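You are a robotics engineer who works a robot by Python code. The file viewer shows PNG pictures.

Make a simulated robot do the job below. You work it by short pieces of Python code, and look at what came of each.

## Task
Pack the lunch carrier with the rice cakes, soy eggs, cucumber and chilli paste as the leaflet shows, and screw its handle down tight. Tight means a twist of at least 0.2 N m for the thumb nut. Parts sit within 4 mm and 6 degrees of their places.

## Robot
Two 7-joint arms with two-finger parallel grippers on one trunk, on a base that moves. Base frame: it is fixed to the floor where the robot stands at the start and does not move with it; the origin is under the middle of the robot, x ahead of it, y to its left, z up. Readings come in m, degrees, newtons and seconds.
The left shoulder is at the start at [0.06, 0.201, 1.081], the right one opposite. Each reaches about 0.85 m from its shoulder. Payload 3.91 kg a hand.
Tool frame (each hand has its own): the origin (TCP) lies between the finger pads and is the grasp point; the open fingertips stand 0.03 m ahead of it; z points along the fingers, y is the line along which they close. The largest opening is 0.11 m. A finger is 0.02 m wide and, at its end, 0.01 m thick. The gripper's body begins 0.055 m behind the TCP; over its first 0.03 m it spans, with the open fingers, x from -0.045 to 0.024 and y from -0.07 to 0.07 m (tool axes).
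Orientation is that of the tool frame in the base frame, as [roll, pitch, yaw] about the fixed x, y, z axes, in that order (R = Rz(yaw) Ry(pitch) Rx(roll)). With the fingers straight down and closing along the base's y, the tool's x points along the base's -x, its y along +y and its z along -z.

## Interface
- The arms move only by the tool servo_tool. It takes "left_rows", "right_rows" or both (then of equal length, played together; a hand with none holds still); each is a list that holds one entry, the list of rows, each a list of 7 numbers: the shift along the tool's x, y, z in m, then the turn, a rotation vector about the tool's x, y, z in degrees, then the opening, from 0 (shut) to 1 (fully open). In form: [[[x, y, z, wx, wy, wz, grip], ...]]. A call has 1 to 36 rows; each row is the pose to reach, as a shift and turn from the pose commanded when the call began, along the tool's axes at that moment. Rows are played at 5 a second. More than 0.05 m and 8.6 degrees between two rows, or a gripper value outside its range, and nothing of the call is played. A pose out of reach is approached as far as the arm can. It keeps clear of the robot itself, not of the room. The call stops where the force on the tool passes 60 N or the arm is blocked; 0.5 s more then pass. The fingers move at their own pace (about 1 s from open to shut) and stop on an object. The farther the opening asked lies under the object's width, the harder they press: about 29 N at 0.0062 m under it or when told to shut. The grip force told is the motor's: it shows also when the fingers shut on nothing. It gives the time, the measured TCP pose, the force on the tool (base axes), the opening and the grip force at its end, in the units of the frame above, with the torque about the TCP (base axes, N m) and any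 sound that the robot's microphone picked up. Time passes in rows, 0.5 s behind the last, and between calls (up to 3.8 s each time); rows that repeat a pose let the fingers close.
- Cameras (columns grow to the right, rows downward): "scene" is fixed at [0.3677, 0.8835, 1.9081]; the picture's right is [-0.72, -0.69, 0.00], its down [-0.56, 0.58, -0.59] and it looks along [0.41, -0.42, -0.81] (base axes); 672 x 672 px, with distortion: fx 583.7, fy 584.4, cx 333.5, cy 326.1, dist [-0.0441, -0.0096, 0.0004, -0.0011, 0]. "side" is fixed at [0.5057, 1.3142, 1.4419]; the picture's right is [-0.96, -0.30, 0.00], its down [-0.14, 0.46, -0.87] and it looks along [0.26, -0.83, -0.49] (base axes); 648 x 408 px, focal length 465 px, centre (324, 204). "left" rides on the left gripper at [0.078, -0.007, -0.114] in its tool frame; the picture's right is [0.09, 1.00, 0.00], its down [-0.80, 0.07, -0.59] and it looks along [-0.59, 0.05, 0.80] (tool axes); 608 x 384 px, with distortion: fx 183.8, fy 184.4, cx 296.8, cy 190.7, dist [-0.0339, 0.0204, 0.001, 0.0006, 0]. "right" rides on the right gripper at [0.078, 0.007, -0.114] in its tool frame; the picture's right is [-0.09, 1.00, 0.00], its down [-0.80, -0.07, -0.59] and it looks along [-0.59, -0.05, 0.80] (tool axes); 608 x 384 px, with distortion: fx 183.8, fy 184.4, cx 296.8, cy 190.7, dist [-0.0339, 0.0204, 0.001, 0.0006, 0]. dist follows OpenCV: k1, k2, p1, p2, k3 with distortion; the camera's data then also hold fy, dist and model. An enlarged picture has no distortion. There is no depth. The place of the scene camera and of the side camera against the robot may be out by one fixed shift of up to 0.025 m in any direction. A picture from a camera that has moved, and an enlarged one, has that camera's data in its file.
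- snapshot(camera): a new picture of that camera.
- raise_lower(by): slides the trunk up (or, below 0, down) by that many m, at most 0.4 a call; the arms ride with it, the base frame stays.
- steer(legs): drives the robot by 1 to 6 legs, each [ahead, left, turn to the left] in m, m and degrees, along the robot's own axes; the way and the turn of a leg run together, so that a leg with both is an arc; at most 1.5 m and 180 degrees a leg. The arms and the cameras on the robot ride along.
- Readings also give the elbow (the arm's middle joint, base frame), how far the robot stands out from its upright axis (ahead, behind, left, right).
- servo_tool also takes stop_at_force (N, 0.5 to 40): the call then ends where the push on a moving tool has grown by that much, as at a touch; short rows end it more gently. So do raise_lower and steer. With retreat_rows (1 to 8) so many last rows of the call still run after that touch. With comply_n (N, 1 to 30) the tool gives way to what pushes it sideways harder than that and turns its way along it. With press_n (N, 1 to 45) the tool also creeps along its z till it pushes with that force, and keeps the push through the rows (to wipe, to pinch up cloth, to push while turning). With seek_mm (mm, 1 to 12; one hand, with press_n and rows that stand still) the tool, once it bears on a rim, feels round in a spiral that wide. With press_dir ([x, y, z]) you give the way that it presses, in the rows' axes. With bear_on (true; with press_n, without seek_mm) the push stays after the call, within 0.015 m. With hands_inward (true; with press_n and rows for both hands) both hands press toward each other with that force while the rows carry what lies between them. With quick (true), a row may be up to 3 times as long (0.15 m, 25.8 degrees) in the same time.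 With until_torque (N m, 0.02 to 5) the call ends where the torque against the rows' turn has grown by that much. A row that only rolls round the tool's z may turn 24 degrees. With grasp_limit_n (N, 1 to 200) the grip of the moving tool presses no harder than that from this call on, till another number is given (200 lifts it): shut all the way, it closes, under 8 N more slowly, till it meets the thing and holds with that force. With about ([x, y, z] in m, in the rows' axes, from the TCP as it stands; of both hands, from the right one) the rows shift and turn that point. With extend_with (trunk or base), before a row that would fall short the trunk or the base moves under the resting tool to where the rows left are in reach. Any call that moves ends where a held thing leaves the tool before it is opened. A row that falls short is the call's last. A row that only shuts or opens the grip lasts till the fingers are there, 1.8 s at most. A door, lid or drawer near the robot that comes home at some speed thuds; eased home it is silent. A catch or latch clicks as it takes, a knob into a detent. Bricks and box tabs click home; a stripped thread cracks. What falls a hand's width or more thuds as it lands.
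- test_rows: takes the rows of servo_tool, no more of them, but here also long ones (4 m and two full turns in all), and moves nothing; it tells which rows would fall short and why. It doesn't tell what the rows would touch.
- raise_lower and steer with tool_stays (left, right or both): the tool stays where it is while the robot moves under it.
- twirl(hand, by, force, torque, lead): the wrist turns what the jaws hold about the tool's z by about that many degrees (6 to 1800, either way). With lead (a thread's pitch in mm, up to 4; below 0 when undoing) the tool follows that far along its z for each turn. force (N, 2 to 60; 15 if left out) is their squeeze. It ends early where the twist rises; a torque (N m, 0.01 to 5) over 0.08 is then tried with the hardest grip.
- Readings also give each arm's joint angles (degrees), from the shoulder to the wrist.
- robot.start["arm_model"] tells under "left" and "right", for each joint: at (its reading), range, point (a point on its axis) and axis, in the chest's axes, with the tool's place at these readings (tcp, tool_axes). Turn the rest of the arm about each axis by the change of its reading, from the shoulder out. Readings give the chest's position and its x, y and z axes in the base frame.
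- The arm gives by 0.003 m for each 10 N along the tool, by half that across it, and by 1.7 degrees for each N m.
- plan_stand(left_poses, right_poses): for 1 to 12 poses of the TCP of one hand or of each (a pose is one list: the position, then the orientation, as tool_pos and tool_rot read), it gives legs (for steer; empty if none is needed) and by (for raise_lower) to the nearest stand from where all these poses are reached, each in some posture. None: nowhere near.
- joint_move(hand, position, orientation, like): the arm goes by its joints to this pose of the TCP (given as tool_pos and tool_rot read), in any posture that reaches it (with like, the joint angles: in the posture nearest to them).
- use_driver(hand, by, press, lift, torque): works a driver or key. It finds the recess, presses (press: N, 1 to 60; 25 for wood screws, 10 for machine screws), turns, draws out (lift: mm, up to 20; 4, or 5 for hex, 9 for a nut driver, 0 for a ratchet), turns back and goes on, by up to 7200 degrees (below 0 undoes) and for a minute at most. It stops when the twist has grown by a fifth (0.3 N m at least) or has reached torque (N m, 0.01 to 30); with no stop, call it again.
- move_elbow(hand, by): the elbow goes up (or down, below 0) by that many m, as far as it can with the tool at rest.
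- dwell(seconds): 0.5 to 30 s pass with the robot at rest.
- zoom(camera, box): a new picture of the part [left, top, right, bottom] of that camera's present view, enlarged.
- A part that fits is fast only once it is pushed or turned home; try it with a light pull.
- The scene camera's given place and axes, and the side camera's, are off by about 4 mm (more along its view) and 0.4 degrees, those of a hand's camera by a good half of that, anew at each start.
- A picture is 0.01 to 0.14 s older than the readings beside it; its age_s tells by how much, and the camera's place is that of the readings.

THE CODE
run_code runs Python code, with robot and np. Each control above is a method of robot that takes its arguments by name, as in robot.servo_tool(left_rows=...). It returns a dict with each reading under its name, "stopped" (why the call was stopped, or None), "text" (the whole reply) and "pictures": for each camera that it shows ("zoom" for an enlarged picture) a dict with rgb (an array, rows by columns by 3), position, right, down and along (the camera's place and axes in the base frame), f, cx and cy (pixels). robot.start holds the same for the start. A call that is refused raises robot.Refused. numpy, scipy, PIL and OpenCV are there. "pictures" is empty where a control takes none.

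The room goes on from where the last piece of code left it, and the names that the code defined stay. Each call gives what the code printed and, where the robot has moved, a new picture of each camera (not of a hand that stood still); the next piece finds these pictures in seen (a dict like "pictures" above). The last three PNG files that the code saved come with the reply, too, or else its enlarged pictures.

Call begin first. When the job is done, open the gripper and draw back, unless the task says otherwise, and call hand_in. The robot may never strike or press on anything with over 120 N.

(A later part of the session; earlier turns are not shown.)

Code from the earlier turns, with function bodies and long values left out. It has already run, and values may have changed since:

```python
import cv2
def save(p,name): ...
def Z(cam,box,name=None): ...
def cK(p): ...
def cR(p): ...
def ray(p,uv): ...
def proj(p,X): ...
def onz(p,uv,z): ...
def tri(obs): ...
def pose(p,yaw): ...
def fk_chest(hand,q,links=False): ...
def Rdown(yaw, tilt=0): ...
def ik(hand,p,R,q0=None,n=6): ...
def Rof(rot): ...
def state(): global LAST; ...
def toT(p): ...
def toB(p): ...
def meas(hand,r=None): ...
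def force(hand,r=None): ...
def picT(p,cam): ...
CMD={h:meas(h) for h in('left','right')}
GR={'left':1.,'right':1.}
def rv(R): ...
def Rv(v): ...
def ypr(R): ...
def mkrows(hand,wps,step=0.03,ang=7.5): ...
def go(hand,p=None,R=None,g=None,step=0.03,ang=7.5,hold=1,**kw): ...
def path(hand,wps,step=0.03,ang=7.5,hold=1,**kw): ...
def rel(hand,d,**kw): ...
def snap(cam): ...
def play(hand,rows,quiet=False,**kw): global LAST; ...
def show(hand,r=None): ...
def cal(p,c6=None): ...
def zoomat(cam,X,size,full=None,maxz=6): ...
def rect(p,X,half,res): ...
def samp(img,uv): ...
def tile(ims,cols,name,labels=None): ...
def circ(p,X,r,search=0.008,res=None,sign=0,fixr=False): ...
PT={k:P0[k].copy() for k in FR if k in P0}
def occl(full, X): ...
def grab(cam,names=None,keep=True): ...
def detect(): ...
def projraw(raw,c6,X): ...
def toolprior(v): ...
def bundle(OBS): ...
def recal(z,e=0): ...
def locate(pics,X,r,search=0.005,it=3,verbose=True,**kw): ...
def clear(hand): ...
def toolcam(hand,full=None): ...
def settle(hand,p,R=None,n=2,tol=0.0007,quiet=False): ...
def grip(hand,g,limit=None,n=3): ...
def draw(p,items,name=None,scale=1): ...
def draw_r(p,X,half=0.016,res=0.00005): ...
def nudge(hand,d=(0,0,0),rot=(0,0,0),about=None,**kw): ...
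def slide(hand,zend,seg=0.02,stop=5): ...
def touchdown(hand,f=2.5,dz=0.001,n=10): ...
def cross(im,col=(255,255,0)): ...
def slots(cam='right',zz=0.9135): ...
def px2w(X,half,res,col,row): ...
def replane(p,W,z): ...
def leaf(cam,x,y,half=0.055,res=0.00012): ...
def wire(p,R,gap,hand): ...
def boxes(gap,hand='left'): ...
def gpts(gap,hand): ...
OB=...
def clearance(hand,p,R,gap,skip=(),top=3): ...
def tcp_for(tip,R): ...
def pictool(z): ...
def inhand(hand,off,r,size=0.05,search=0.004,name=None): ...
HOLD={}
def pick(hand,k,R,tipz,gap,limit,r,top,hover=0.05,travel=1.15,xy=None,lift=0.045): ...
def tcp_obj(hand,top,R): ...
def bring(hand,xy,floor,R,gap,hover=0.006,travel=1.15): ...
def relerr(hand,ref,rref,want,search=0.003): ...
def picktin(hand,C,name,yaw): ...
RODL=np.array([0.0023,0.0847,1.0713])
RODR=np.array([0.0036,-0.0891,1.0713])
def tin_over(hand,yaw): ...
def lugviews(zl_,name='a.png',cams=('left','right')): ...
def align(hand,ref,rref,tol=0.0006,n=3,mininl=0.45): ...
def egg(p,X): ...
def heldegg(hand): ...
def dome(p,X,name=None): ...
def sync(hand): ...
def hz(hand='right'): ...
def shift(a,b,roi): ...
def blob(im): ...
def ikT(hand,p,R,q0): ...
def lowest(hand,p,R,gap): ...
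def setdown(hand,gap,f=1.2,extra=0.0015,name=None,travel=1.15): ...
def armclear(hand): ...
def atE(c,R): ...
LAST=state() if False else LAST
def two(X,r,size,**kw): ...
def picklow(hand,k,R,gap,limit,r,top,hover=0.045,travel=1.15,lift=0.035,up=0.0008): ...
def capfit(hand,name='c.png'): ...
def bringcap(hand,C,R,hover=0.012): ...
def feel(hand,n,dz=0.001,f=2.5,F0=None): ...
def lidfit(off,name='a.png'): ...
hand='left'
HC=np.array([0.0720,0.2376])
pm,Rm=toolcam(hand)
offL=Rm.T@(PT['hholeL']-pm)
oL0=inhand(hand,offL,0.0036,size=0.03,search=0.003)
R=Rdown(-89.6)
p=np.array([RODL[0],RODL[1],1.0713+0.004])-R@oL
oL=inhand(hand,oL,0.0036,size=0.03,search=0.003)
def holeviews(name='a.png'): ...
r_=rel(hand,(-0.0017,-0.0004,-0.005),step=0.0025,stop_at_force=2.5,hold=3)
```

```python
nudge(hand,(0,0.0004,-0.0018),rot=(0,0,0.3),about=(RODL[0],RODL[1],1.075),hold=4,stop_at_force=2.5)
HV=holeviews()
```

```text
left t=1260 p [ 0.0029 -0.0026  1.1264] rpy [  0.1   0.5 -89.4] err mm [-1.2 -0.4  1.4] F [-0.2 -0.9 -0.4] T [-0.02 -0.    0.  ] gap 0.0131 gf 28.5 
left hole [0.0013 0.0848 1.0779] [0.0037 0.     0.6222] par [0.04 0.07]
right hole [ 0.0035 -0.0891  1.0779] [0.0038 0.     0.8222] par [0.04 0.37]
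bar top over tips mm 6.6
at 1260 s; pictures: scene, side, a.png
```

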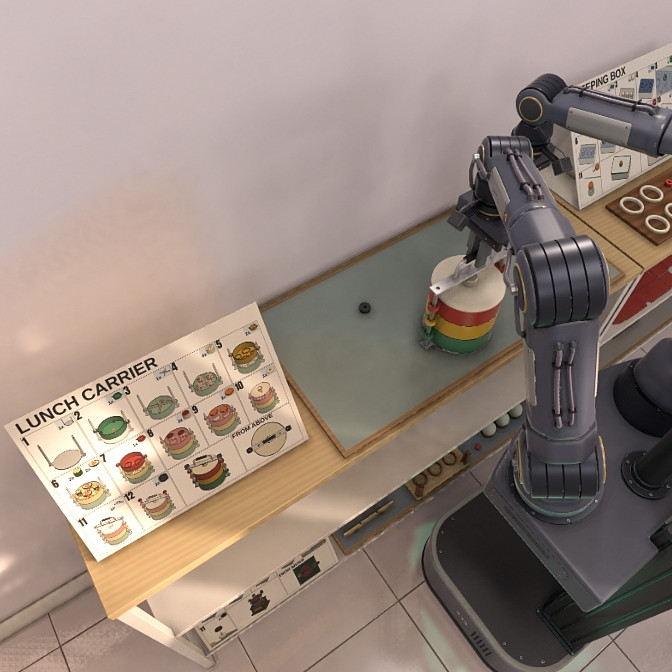

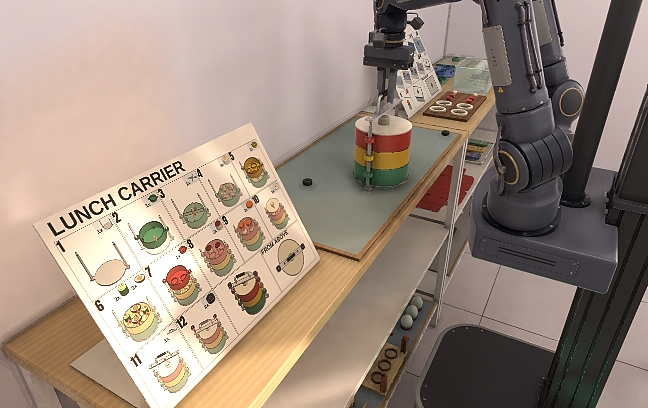

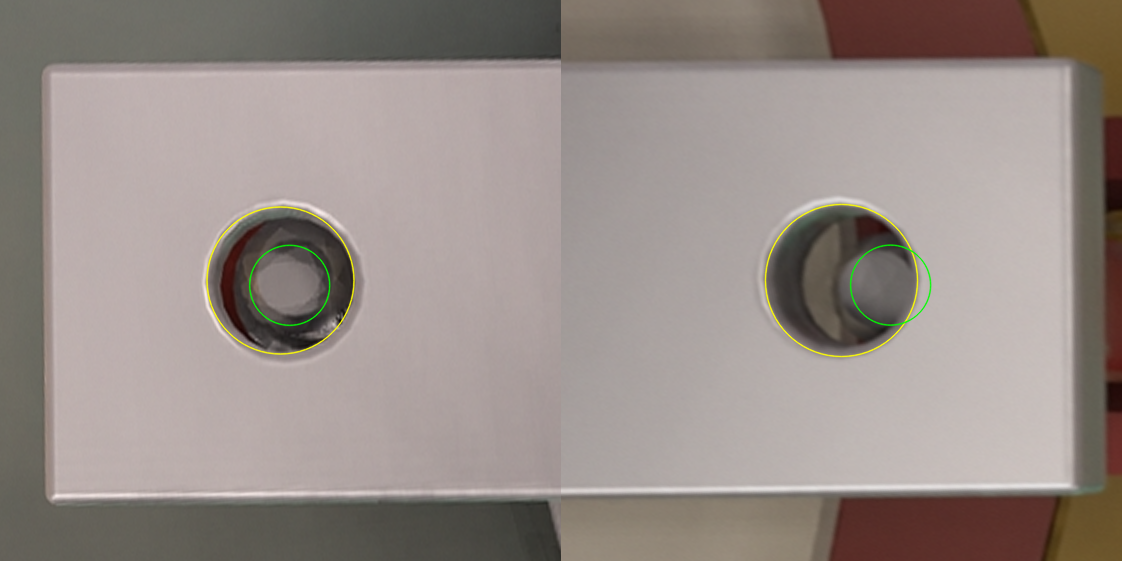

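```python
HOLD[hand]['off']=np.array([0.0007,-0.0007,0.0491])
F0=feel(hand,7,dz=0.001,f=2.5)
HV=holeviews()
```

```text
top z 1.0753 F [-0.1  0.5 -1.2]  []
  top z 1.0742 F [-0.1  0.6  0. ]  []
  top z 1.0739 F [-0.9 -1.  -0.6]  []
  top z 1.0734 F [-0.6 -1.1  0.1]  []
  top z 1.0715 F [-0.9 -1.2  0.6]  []
  top z 1.0713 F [ 0.1 -3.1  0.9]  []
  top z 1.0701 F [-1.1 -2.2  0.4]  []
left hole [0.002  0.0853 1.0706] [0.0039 0.     0.9444] par [0.04 0.07]
right hole [ 0.004  -0.0883  1.0706] [0.0038 0.     0.9111] par [0.04 0.37]
bar top over tips mm -0.7
at 1269 s; pictures: scene, left, side, a.png
```

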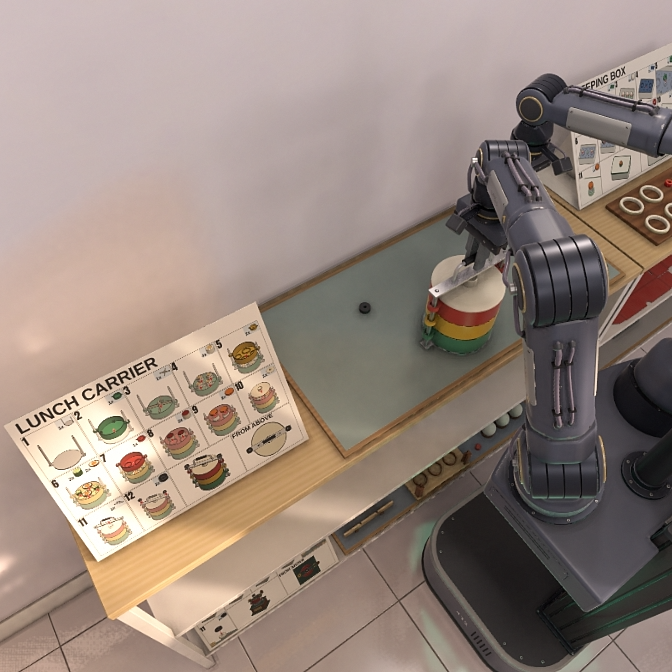

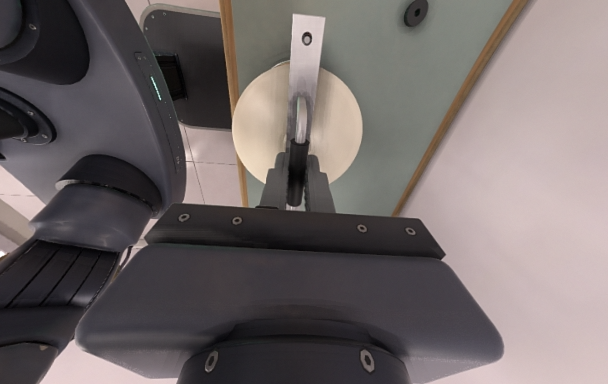

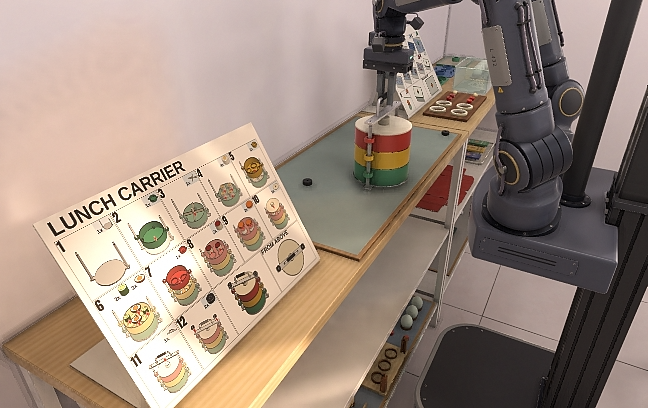

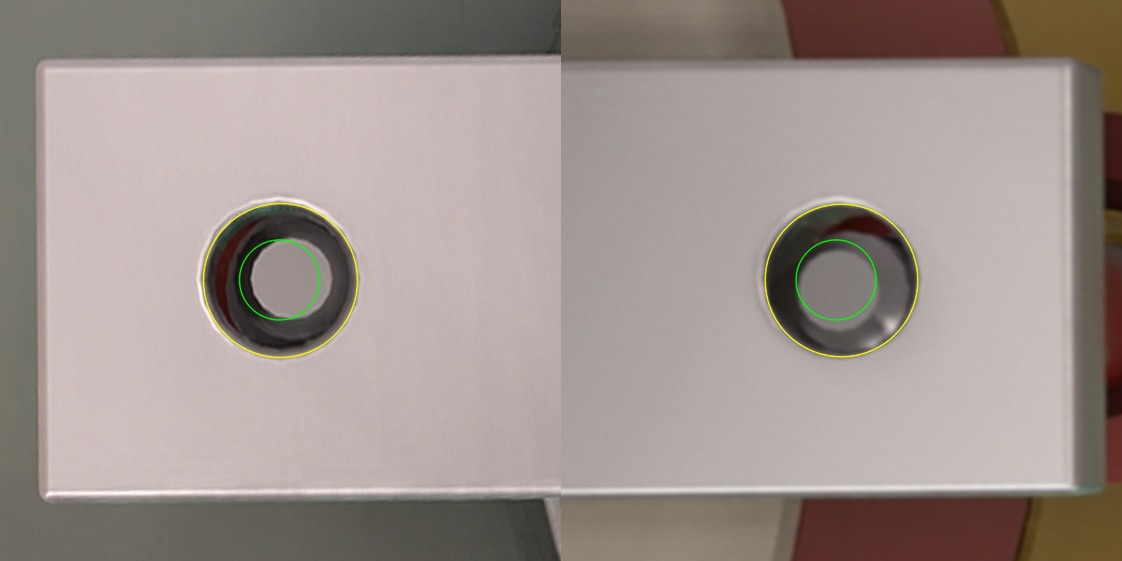

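```python
rel(hand,(-0.0002,-0.0007,-0.001),hold=3,quiet=True)
F0=feel(hand,12,dz=0.001,f=3.2,F0=F0);show(hand)
tile([zoomat('side',(RODL[0],RODL[1],1.06),0.03,maxz=10)['rgb'],zoomat('side',(RODR[0],RODR[1]+0.03,1.06),0.03,maxz=10)['rgb']],2,'b.png')
HV=holeviews()
```

```text
top z 1.0670 F [-0.5  0.4  0. ]  []
  top z 1.0654 F [-0.5  0.1  0.5]  []
  top z 1.0648 F [-0.4  0.4  0. ]  []
  top z 1.0638 F [ 0.7 -0.  -0.1]  []
  top z 1.0638 F [ 0.2  0.1 -0.3]  []
  top z 1.0636 F [-0.2 -0.8  0. ]  []
  top z 1.0618 F [0.2 0.6 0.6]  []
  top z 1.0614 F [-0.3 -0.1  1.4]  []
  top z 1.0611 F [-0.6  1.4  3.9]  []
left t=1279 p [ 0.0036 -0.0029  1.1106] rpy [  0.2   0.  -89.4] err mm [-0.4 -0.1  2.6] F [-0.8  1.3  3. ] T [-0.19 -0.01  0.  ] gap 0.0131 gf 29.3 
left hole [0.0017 0.0854 1.0612] [0.0039 0.     0.9889] par [0.04 0.06]
right hole [ 0.004  -0.0886  1.0612] [0.0039 0.     0.6444] par [0.03 0.34]
bar top over tips mm -10.1
at 1279 s; pictures: scene, left, side, b.png, a.png
```

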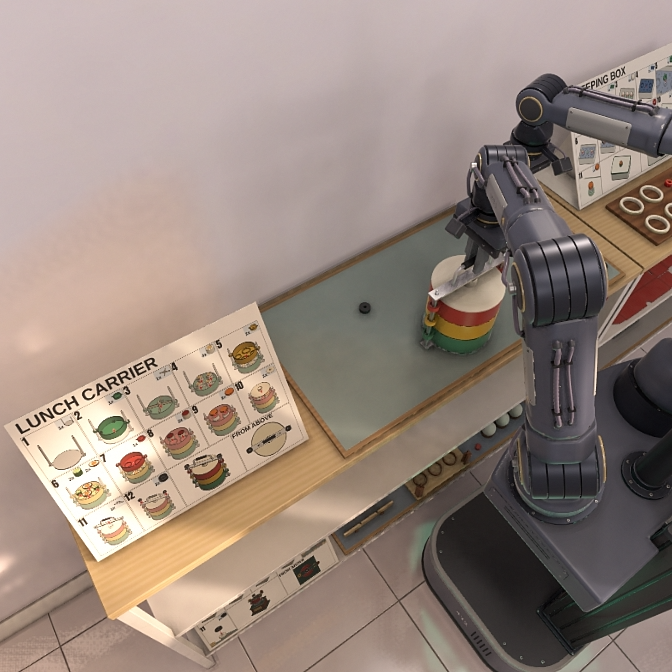

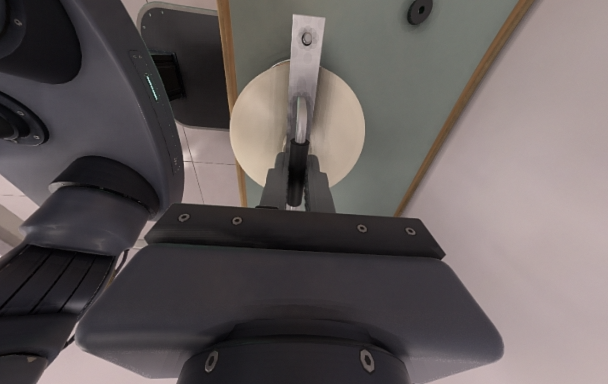

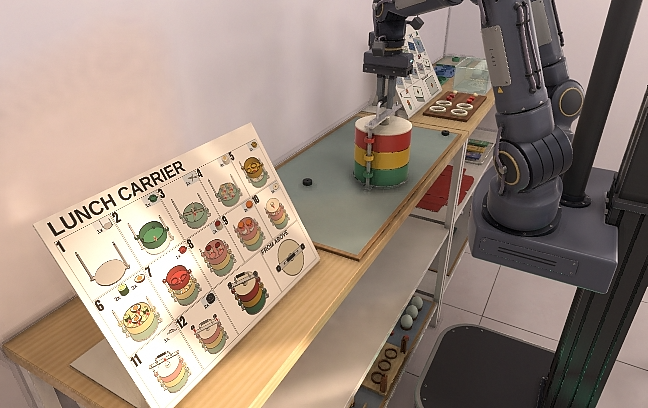

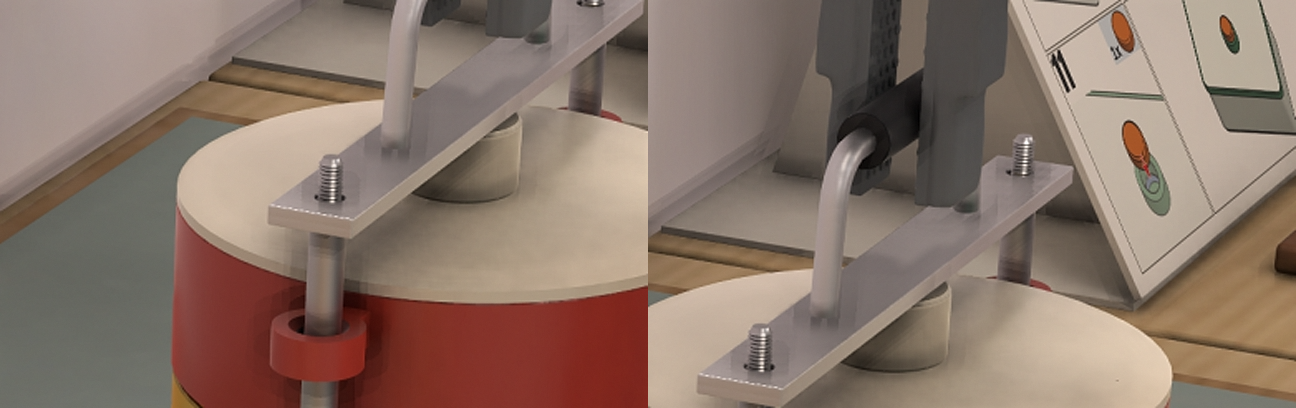

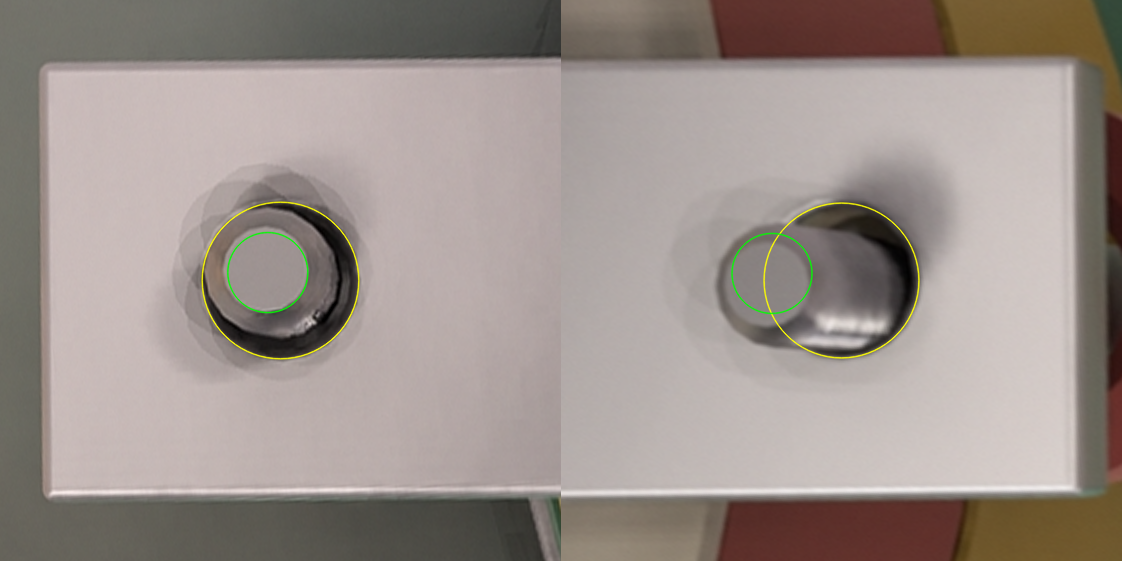

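```python
rel(hand,(0,0,0.0005),hold=2,quiet=True)
grip(hand,0.034/0.11,n=4)
r_=rel(hand,(0,0,0.04),step=0.005,stop_at_force=3,hold=2);assert not r_['stopped']
r_=rel(hand,(0,0,1.18-CMD[hand][0][2]),step=0.012,quiet=True);sync('left')
tile([zoomat('side',(0.003,0,1.06),0.09)['rgb'],zoomat('right',(RODR[0],RODR[1]+0.03,1.06),0.1)['rgb']],2,'b.png')
for i,v in enumerate(np.arange(-0.05,0.0501,0.01)): OB['grip%d'%i]=(0.003,-0.002+v,0,0.0075 if abs(v)<0.035 else 0.004,1.1025)
for i,v in enumerate(np.arange(-0.09,0.0901,0.01)): OB['bar%d'%i]=(0.003,-0.002+v,0,0.012,1.0612)
r_=go('left',(0.13,0.16,1.18),Rdown(-20),step=0.025,hold=1,quiet=True)
r_=go('right',(0.0,-0.33,1.16),Rdown(0),step=0.025,hold=1,quiet=True)
r_=go('right',(-0.02,-0.385,1.02),Rdown(0),step=0.02,hold=3);sync('right')
zr=zoomat('right',PT['nut2'],0.035);print(circ(zr,PT['nut2'],0.0034,0.003),PT['nut2'])
r_=go('left',(0.17,0.16,1.03),Rdown(-20),step=0.02,hold=3);sync('left')
zl=zoomat('left',(0.1503,0.1353,0.901),0.035);print(circ(zl,(0.1503,0.1353,0.901),0.0034,0.003))
tile([zl['rgb'],zr['rgb'],zoomat('side',(0.1503,0.1353,0.895),0.03,maxz=12)['rgb'],zoomat('scene',PT['nut2'],0.03,maxz=12)['rgb'][130:540]],2,'a.png')
```

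```text
left t=1282 p [ 0.0034 -0.0028  1.1103] rpy [  0.1   0.  -89.4] err mm [-0.5  0.1  1.8] F [ 0.7  0.8 -1. ] T [-0.03 -0.01 -0.01] gap 0.0336 gf 0.1 
left t=1284 p [ 0.0029 -0.0038  1.1494] rpy [  0.1   0.  -89.4] err mm [-1.  -0.9  0.9] F [ 0.4 -0.6 -1.2] T [-0.06  0.03 -0.02] gap 0.0336 gf 0.0 
right t=1293 p [-0.0176 -0.384   1.0193] rpy [ 0.1 -0.3 -0.3] err mm [ 2.4  1.  -0.7] F [-0.2  0.1  0.2] T [-0.03  0.01  0.01] gap 0.0223 gf 0.1 
(array([-0.0604, -0.3919,  0.9008]), np.float64(0.0034207751148847593), np.float64(5.7092322397237435e-05), np.float64(0.5888888888888889)) [-0.061  -0.3923  0.9008]
left t=1296 p [0.1711 0.1598 1.0298] rpy [  0.4   0.2 -20.1] err mm [ 1.1 -0.2 -0.2] F [ 0.4 -0.9 -0.5] T [ 0.01  0.   -0.04] gap 0.0336 gf 0.0 
(array([0.1503, 0.1366, 0.901 ]), np.float64(0.00354017879605043), np.float64(5.658163765972958e-05), np.float64(0.5777777777777777))
at 1296 s; pictures: scene, right, left, side, b.png, a.png
```

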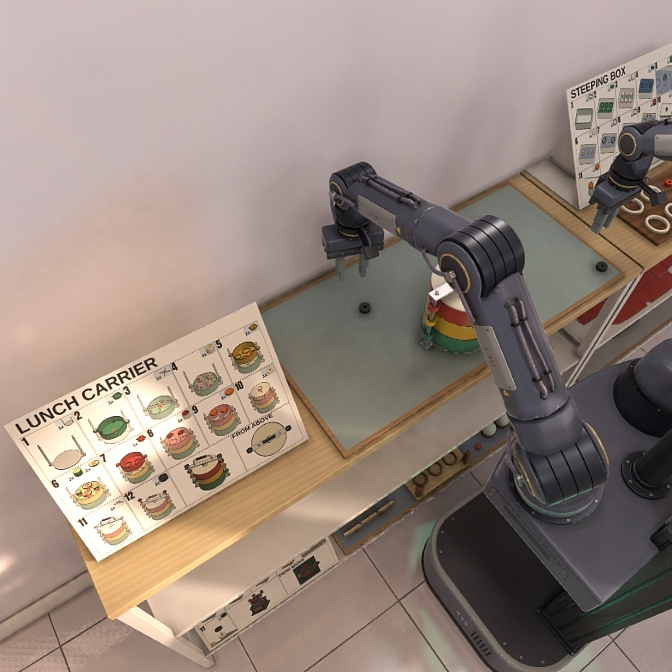

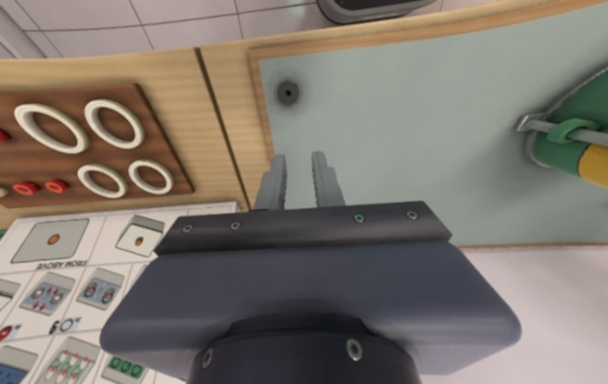

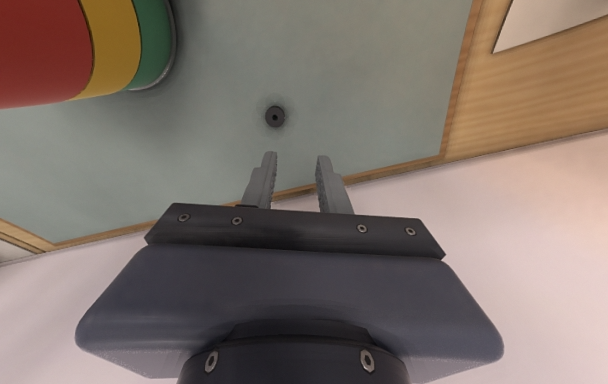

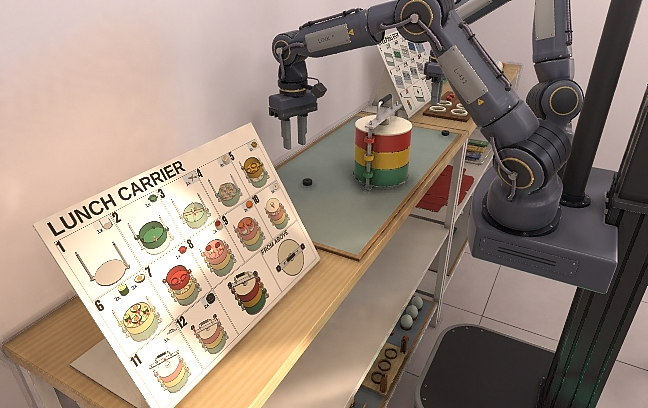

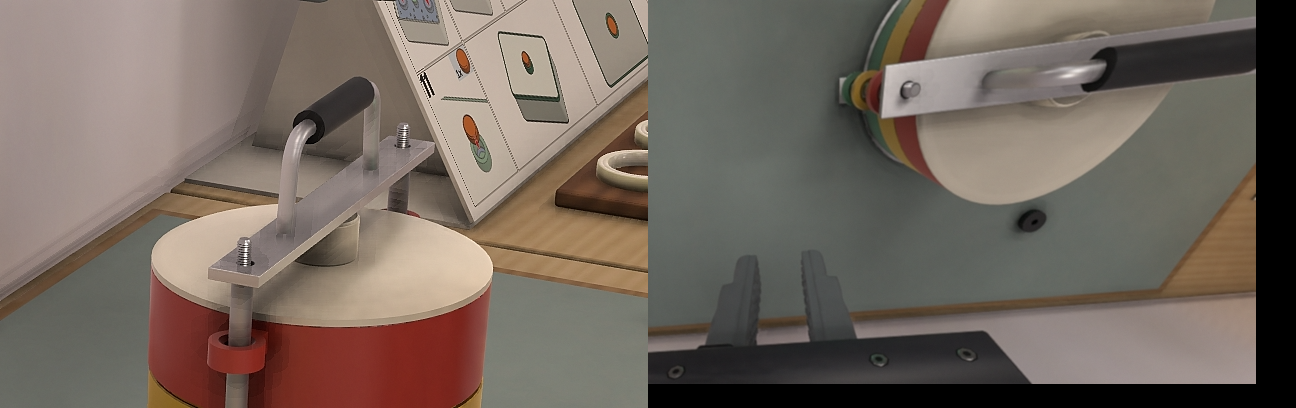

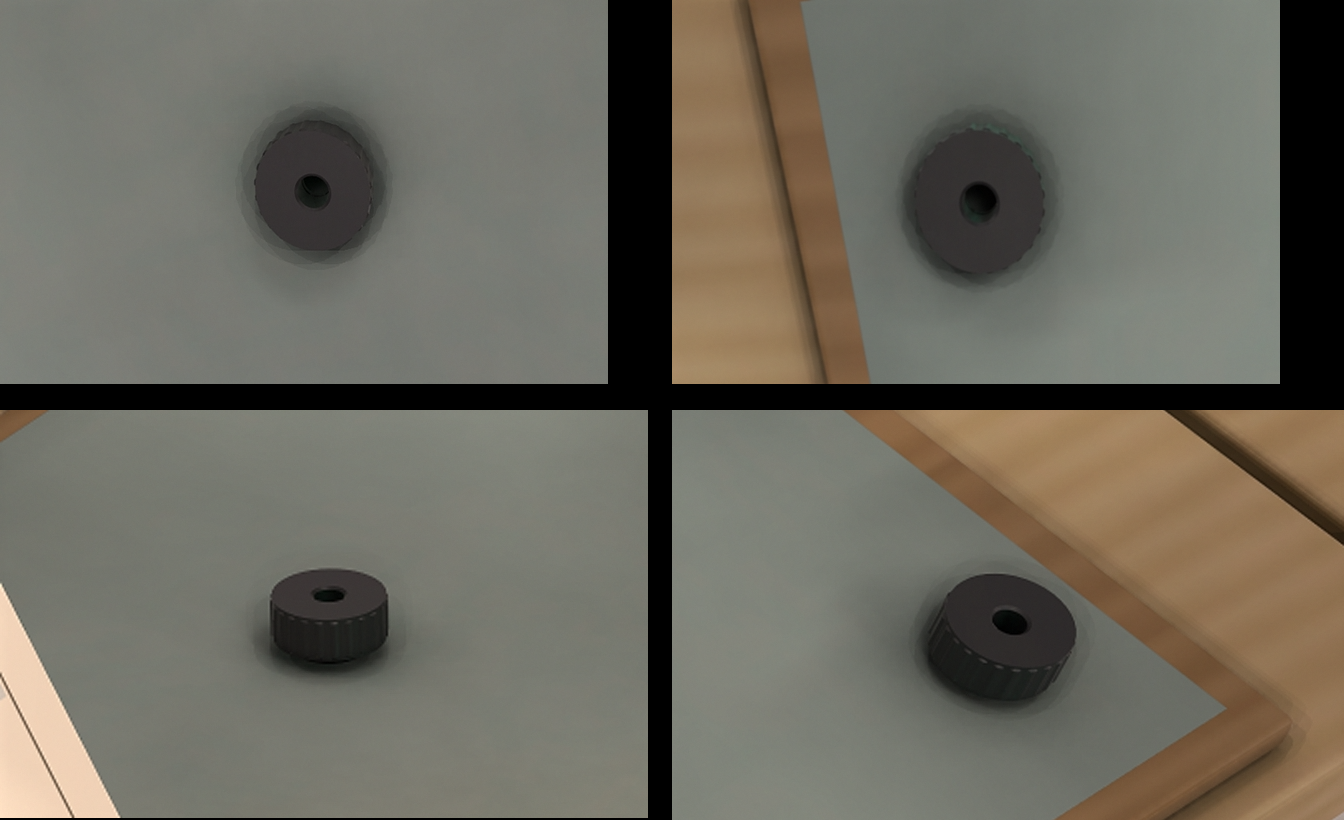

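```python
hand='left';PT['nut1']=np.array([0.1503,0.1360,0.901])
print([ (j['range']) for j in robot.start['arm_model']['left']['joints']] if 'joints' in robot.start['arm_model']['left'] else robot.start['arm_model']['left'])
R=Rdown(-10);p=np.array([PT['nut1'][0],PT['nut1'][1],0.9215])-R@np.array([0,-0.00075,0])
for y in(-100,-55,-10,35,80): print(y,clearance(hand,p,Rdown(y),0.036,skip=('nut1',),top=2))
r_=go(hand,p+[0,0,0.03],R,g=0.04/0.11,step=0.015,hold=3,quiet=True)
settle(hand,p+[0,0,0.03],R,n=2)
print(LAST['left_joint angles'])
def nutfit(cam,X,name=None,full=None):
    z=zoomat(cam,X,0.035,full);a=circ(z,X,0.0036,0.003,res=0.00006);b=circ(z,a[0],0.0128,0.002,res=0.00012)
    if name: draw(z,[(a[0],a[1]),(b[0],b[1],(0,255,255))],name)
    return a,b
print(nutfit(hand,PT['nut1'],'a.png'))
```

```text
{'at': [-8.66, 0.26, 0.71, 98.79, -19.87, 84.68, 11.88], 'range': [[-129.0, 129.0], [-84.0, 118.0], [-147.0, 147.0], [2.0, 152.0], [-164.0, 164.0], [-115.0, 115.0], [-172.0, 172.0]], 'point': [[0.0589, 0.1459, -0.1508], [0.0587, 0.201, 0.0004], [0.059, 0.2357, 0.0957], [0.0598, 0.3166, 0.318], [0.1571, 0.2962, 0.3089], [0.3639, 0.2527, 0.2894], [0.364, 0.2527, 0.2194]], 'axis': [[-0.0011, 0.3426, 0.9395], [0.1509, 0.9288, -0.3385], [-0.0033, -0.3419, -0.9397], [0.1631, 0.9269, -0.3379], [-0.9745, 0.2049, 0.0915], [0.2058, 0.9786, 0.0006], [-0.0012, -0.0004, 1.0]], 'slides': [False, False, False, False, False, False, False], 'tcp': [0.3641, 0.2528, 0.0844], 'tool_axes': [[-1.0, -0.0001, -0.0012], [-0.0001, 1.0, 0.0004], [0.0012, 0.0004, -1.0]]}
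-100 [(79.7, 'stack', 'ring'), (84.5, 'bar18', 'rail')]
-55 [(74.0, 'stack', 'rail'), (84.9, 'bar18', 'rail')]
-10 [(44.9, 'bar18', 'cam'), (47.3, 'lugL', 'cam')]
35 [(23.9, 'stack', 'cam'), (42.8, 'bar18', 'cam')]
80 [(50.6, 'stack', 'cam'), (84.5, 'bar18', 'rail')]
settled [0.15   0.1371 0.9512] [ -0.21   0.07 -10.31] off mm [-0.5  0.3 -0.3]
[-18.4, 49.4, -24.7, 74.5, -1.7, 59.4, -7.9]
((array([0.1505, 0.1355, 0.901 ]), np.float64(0.0035571198733648046), np.float64(4.0366842465935615e-05), np.float64(0.6444444444444445)), (array([0.1508, 0.1354, 0.901 ]), np.float64(0.012695557186569263), np.float64(6.560615279293675e-05), np.float64(0.6222222222222222)))
at 1300 s; pictures: scene, left, side, a.png
```

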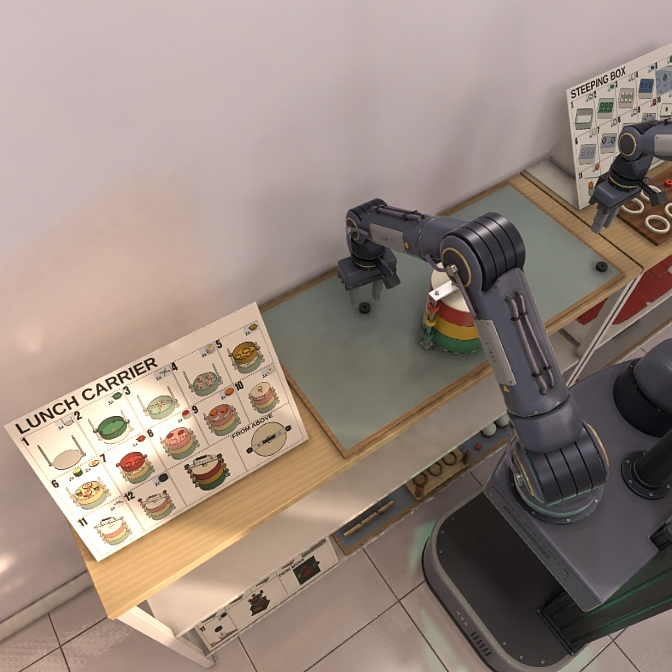

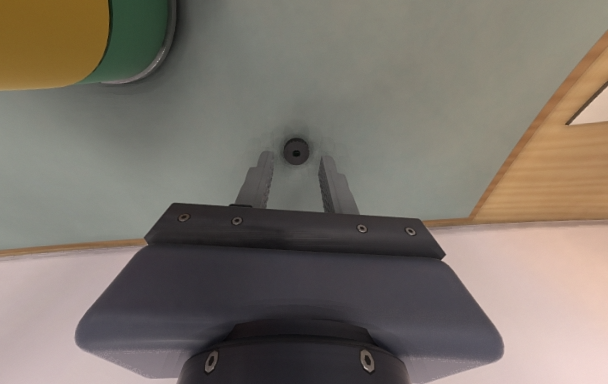

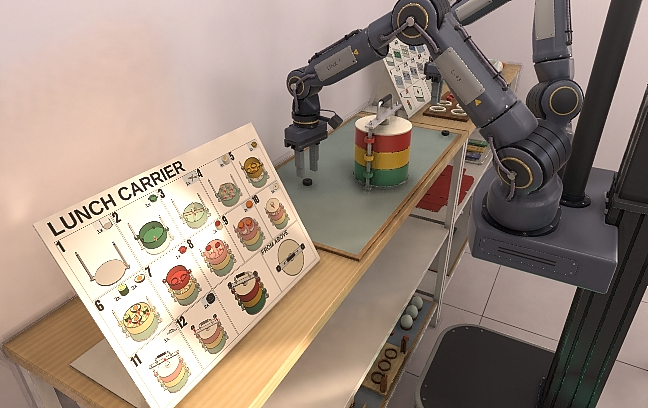

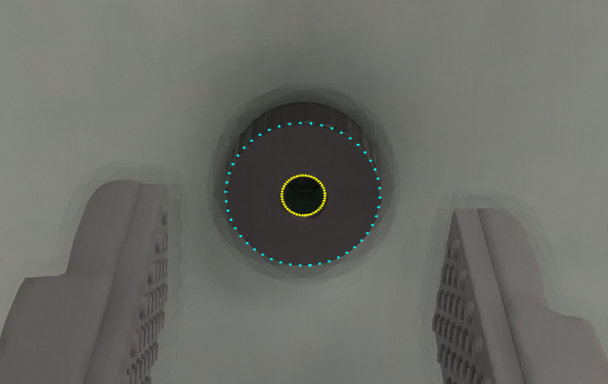

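```python
PT['nut1']=np.array([0.1505,0.1358,0.901]);p=np.array([PT['nut1'][0],PT['nut1'][1],0.9212])-R@np.array([0,-0.00075,0])
pm,_=toolcam(hand)
r_=rel(hand,(p[0]-pm[0],p[1]-pm[1],-0.006),step=0.003,hold=1,quiet=True)
r_=rel(hand,(0,0,p[2]-(pm[2]-0.006)),step=0.004,stop_at_force=3,hold=2);assert not r_['stopped']
settle(hand,p,R,n=1)
t0=LAST['time_s']
r=robot.twirl(hand='left',by=200,force=12);LAST=r
print(r['text']);print(r['time_s']-t0);show('left')
```

```text
left t=1303 p [0.1503 0.1362 0.9222] rpy [ -0.2   0.1 -10.3] err mm [-1.6 -0.2  1.9] F [0.4 0.2 0.7] T [-0.03 -0.02  0.01] gap 0.04 gf 0.1 
settled [0.1506 0.1359 0.9214] [ -0.15   0.09 -10.36] off mm [-0.1 -0.6  0.2]
time_s: 1321.2
left_tool_pos: [0.8858, 0.2931, 0.9203]
left_tool_rot: [-179.7, -0.3, 137.9]
left_force: [0.0, 0.8, -0.5]
left_mean force: [-0.22, -0.09, 0.07]
left_torque: [-0.02, 0.0, -0.02]
left_finger_gap: 0.0374
left_grasp_force: 0.0
left_joint angles: [-12.2, 50.9, -15.7, 75.2, -9.5, 56.3, -23.0]
left_elbow: [0.6404, 0.3794, 1.3009]
right_tool_pos: [0.6143, -0.1823, 1.0194]
right_tool_rot: [179.9, 0.3, 167.9]
right_force: [0.9, -0.1, -0.3]
right_mean force: [0.11, 0.01, -0.02]
right_torque: [0.0, -0.01, 0.02]
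right_finger_gap: 0.0223
right_grasp_force: 0.1
right_joint angles: [-24.7, 16.7, -44.0, 105.7, -9.0, 55.9, -12.5]
right_elbow: [0.3754, -0.0755, 1.4007]
trunk travel left (down, up): [-0.526, 0.064]
robot x, y, heading: [0.2827, 0.2219, -11.7]
stands out: [0.624, 0.287, 0.287, 0.388]
chest position: [0.2876, 0.2245, 1.0814]
chest axes: [[0.9792, -0.203, -0.0021], [0.203, 0.9792, 0.0003], [0.002, -0.0008, 1.0]]
fingers rolled: 200.0
strokes: 3
17.40000000000009
left t=1321 p [0.151  0.1369 0.9203] rpy [ -0.3   0.3 -30.3] err mm [-1.6  0.3  0.8] F [-0.2  0.8 -0.5] T [-0.02 -0.   -0.02] gap 0.0374 gf 0.0 
   > fingers rolled: 200.0
   > strokes: 3
at 1321 s; pictures: scene, left, side
```

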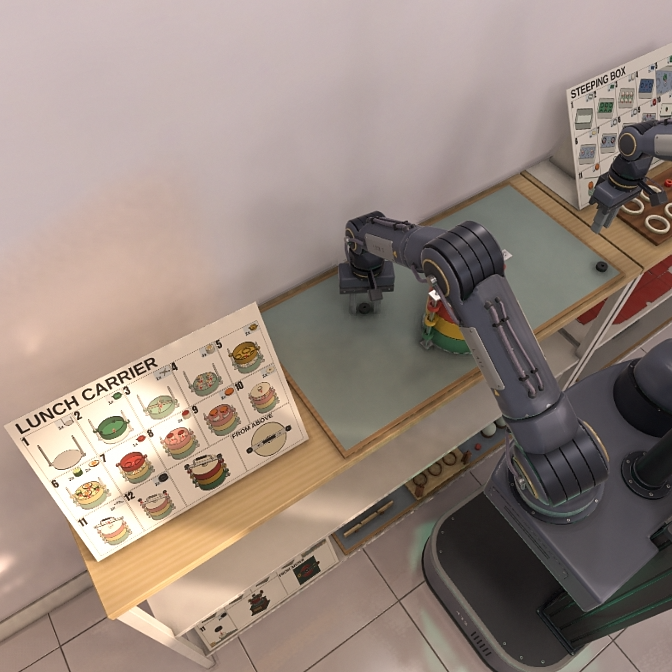

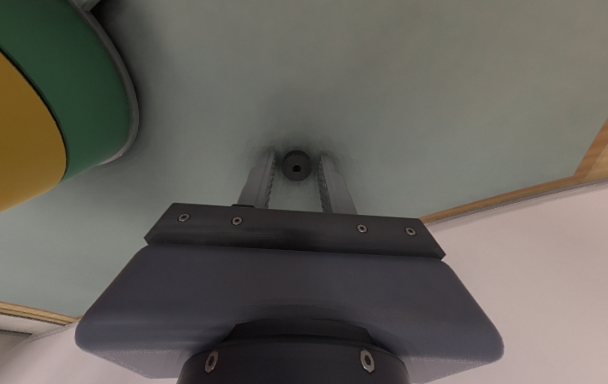

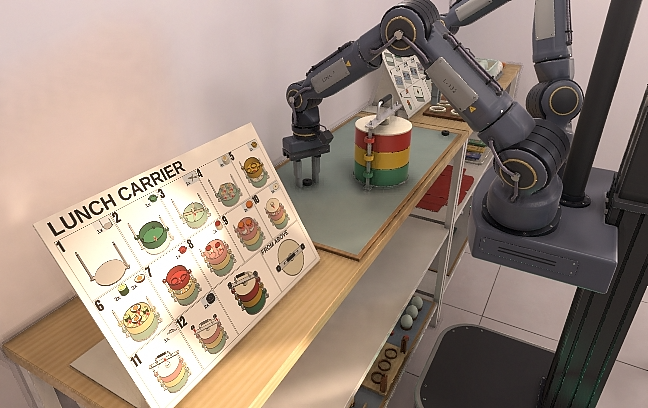

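```python
CMD[hand]=meas(hand);GR[hand]=0.0374/0.11
a,b=nutfit(hand,PT['nut1']);full=cal(snap(hand));p2,R2=pictool(full);print('open: nut in tool mm',np.round(R2.T@(a[0]-p2)*1e3,2),np.round(R2.T@(b[0]-p2)*1e3,2))
grip(hand,0.0,limit=20,n=6)
def nutin(hand,off,name=None):
    full=cal(snap(hand));p2,R2=pictool(full);X=p2+R2@off
    a,b=nutfit(hand,X,name,full);o=R2.T@(a[0]-p2)
    print('nut in hand mm',np.round(o*1e3,2),'r',round(a[1]*1e3,2),'inl',round(a[3],2),'| outer',np.round(R2.T@(b[0]-p2)*1e3,2),'r',round(b[1]*1e3,2),'inl',round(b[3],2));return o
pm,Rm=toolcam(hand);off=Rm.T@(PT['nut1']-pm);print(pm,off)
o0=nutin(hand,off)
rel(hand,(0,0,0.03),step=0.006,hold=3)
o=nutin(hand,o0,'a.png');HOLD[hand]=dict(k='nut1',off=o,r=0.0036);OB.pop('nut1',None)
save(zoomat('side',toolcam(hand)[0]-[0,0,0.025],0.03,maxz=10),'b.png')
```

```text
open: nut in tool mm [ 0.04 -0.78 19.85] [-0.17 -0.87 19.85]
left t=1324 p [0.1506 0.1366 0.9207] rpy [ -0.3   0.  -30.4] err mm [-0.4 -0.3  0.4] F [-0.1  0.5 -1.1] T [ 0.01 -0.02  0.01] gap 0.0234 gf 17.2 
[0.1505 0.1369 0.9211] [-0.0006 -0.0009  0.0201]
nut in hand mm [-0.29 -0.95 20.06] r 3.57 inl 0.53 | outer [-0.6  -0.76 20.06] r 12.59 inl 0.59
left t=1326 p [0.1508 0.1358 0.9506] rpy [ -0.3   0.  -30.4] err mm [-0.2 -1.1  0.3] F [ 0.   0.  -0.5] T [0.03 0.03 0.  ] gap 0.0234 gf 17.2 
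nut in hand mm [-0.11 -0.72 20.06] r 3.55 inl 0.58 | outer [-0.6  -0.78 20.06] r 12.54 inl 0.53
at 1326 s; pictures: scene, left, side, a.png, b.png
```

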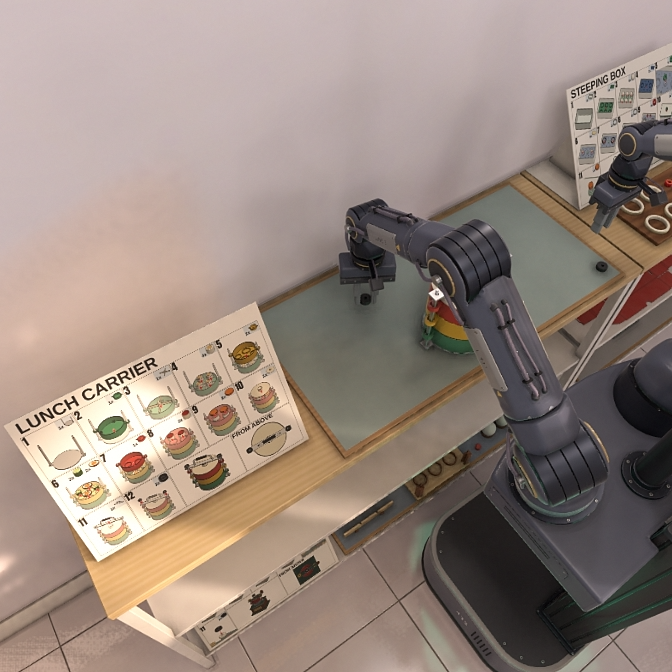

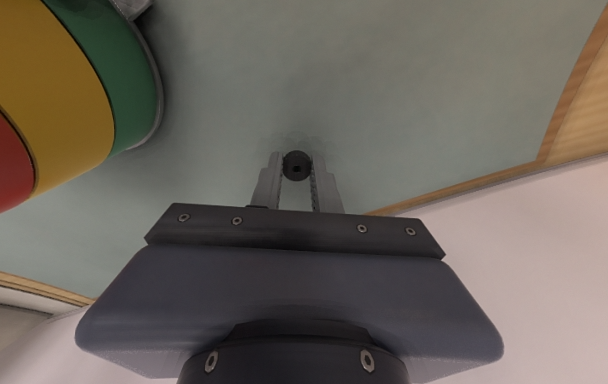

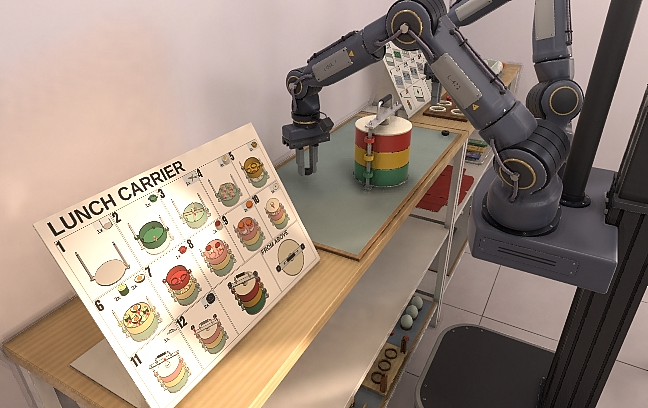

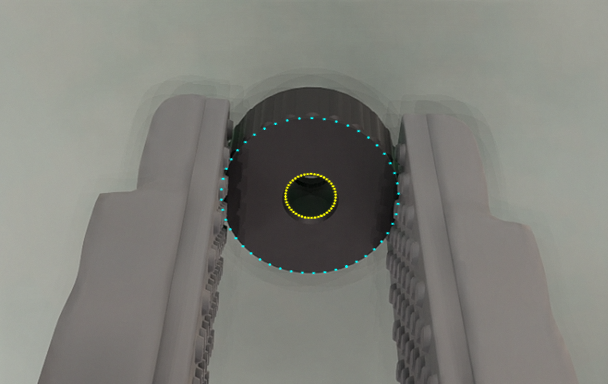

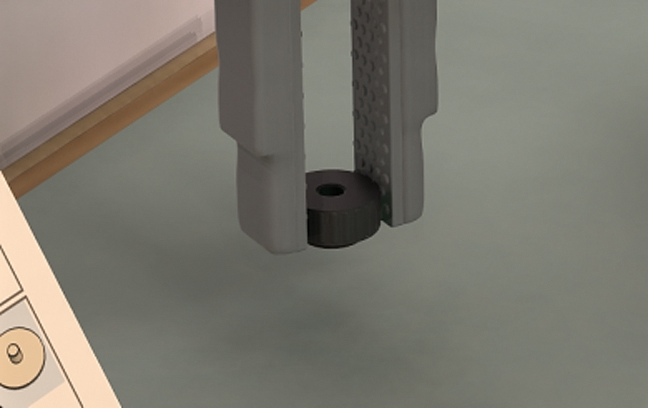

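```python
HOLD[hand]['off']=np.array([-0.0005,-0.00078,0.0200])
r_=path('right',[((0.0,-0.33,1.10),Rdown(0)),((0.07,-0.215,1.07),Rdown(0))],step=0.02,hold=3);sync('right')
full=cal(snap('right'));X=np.array([RODR[0],RODR[1],1.066])
z=zoomat('right',X,0.02,full,maxz=12)
tip=circ(z,[RODR[0],RODR[1],1.0713],0.002,0.003,res=0.00005);print(tip)
dv=(z['position']-tip[0])*[1,1,0];dv/=np.linalg.norm(dv);sv=np.cross([0,0,1],dv)
zz=np.arange(1.0735,1.058,-0.00004);an=np.radians(np.arange(-80,81,1))
P=np.array([[tip[0]*[1,1,0]+0.003*(np.cos(a)*dv+np.sin(a)*sv)+[0,0,h] for a in an] for h in zz])
uv=proj(z,P.reshape(-1,3)).reshape(len(zz),len(an),2).astype(np.float32)-0.5
im=cv2.remap(z['rgb'],uv[...,0],uv[...,1],cv2.INTER_CUBIC)
g=im.astype(float).mean(2);sel=(zz<1.0695)&(zz>1.0615)
fs=np.arange(0.4,2.0,0.01);S=[]
for f in fs:
    w=np.hanning(sel.sum());e=np.exp(2j*np.pi*f*zz[sel]*1e3)*w;G=g[sel]-g[sel].mean(0);S.append(np.abs(e@G)[40:120].mean())
S=np.array(S);print('pitch mm',1/fs[S.argmax()],[(round(1/fs[i],2),round(S[i])) for i in range(1,len(S)-1) if S[i]>S[i-1] and S[i]>S[i+1]])
tile([z['rgb'],cv2.resize(im,None,fx=2,fy=1)],2,'a.png')
```

```text
right t=1329 p [ 0.0702 -0.2142  1.0719] rpy [ 0.  -0.2  0.2] err mm [0.2 0.8 1.9] F [ 0.8 -0.   0. ] T [-0.01  0.01 -0.03] gap 0.0223 gf 0.0 
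(array([ 0.0041, -0.0886,  1.0713]), np.float64(0.0019924178785717546), np.float64(2.4604195493976242e-05), np.float64(0.7222222222222222))
pitch mm 0.9999999999999996 [(np.float64(2.13), 30), (np.float64(1.69), 28), (np.float64(1.45), 29), (np.float64(1.0), 368), (np.float64(0.78), 24), (np.float64(0.71), 20)]
at 1329 s; pictures: scene, right, side, a.png
```

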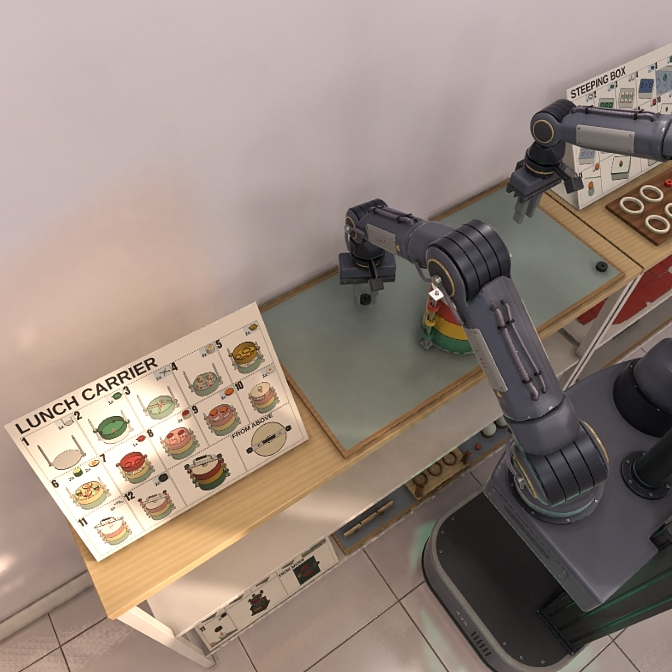

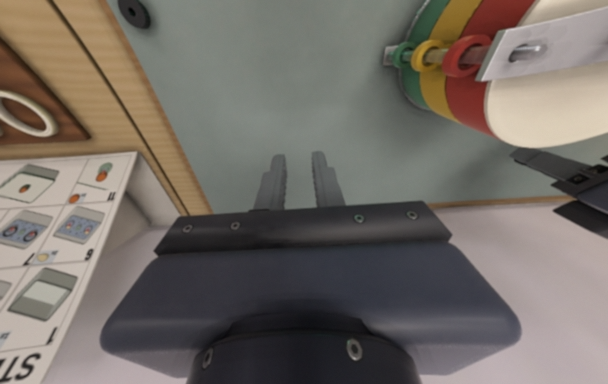

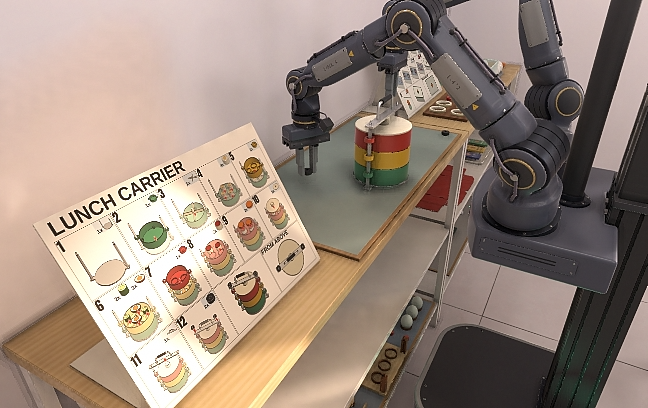

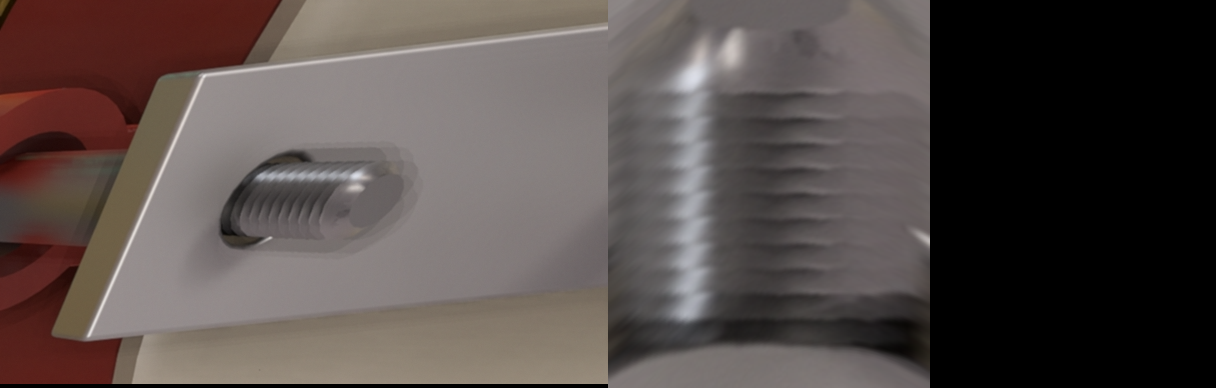

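```python
r_=go('right',(0.03,-0.30,1.12),Rdown(0),step=0.02,hold=1,quiet=True)
R=Rdown(-45);o=HOLD[hand]['off']
p=np.array([RODL[0],RODL[1],1.0713+0.012])-R@o;print(p)
print([clearance(hand,p-[0,0,0.010],Rdown(y),0.0375,top=2,skip=('rodL',)+tuple('bar%d'%i for i in range(19))) for y in(0,-45,-90,-135,-180)])
r_=path(hand,[((0.1505,0.15,1.15),None),((p[0],p[1],1.15),R)],step=0.012,hold=2,quiet=True)
r_=go(hand,(p[0],p[1],p[2]+0.035),R,step=0.005,hold=2,quiet=True)
settle(hand,(p[0],p[1],p[2]+0.035),R,n=2)
def studerr(hand,Rd,name='a.png'):
    o=HOLD[hand]['off'];full=cal(snap(hand));p2,R2=pictool(full);X=p2+R2@o
    T=np.array([Rd[0],Rd[1],1.0713]);z=zoomat(hand,T,0.03,full);t=circ(z,T,0.002,0.003,res=0.00005)
    print('tip',t[0],np.round(t[1:],4),'nut-tip mm',np.round((X-t[0])*1e3,2),'tilt',np.round(ypr(R2),2));draw(z,[(t[0],t[1]),(X,0.013,(0,255,255))],name);return (X-t[0])
nutin(hand,o);d=studerr(hand,RODL)
```

```text
[0.0025 0.0856 1.1033]
[[(-1.0, 'grip10', 'fin-'), (8.9, 'grip9', 'fin-')], [(12.5, 'grip10', 'fin-'), (19.6, 'grip9', 'fin-')], [(27.2, 'stack', 'tip+'), (28.7, 'grip10', 'fin+')], [(11.8, 'grip10', 'fin+'), (18.8, 'grip9', 'fin+')], [(-1.0, 'grip10', 'fin+'), (8.9, 'grip9', 'fin+')]]
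settled [0.0028 0.0866 1.1384] [  0.07   0.   -45.43] off mm [0.3 1.  0.1]
nut in hand mm [-0.09 -0.71 20.  ] r 3.57 inl 0.53 | outer [-0.57 -0.69 20.  ] r 12.58 inl 0.51
tip [0.002  0.085  1.0713] [0.002 0.    1.   ] nut-tip mm [ 0.09  0.78 47.76] tilt [  0.04   0.01 -45.45]
at 1340 s; pictures: scene, right, left, side, a.png
```

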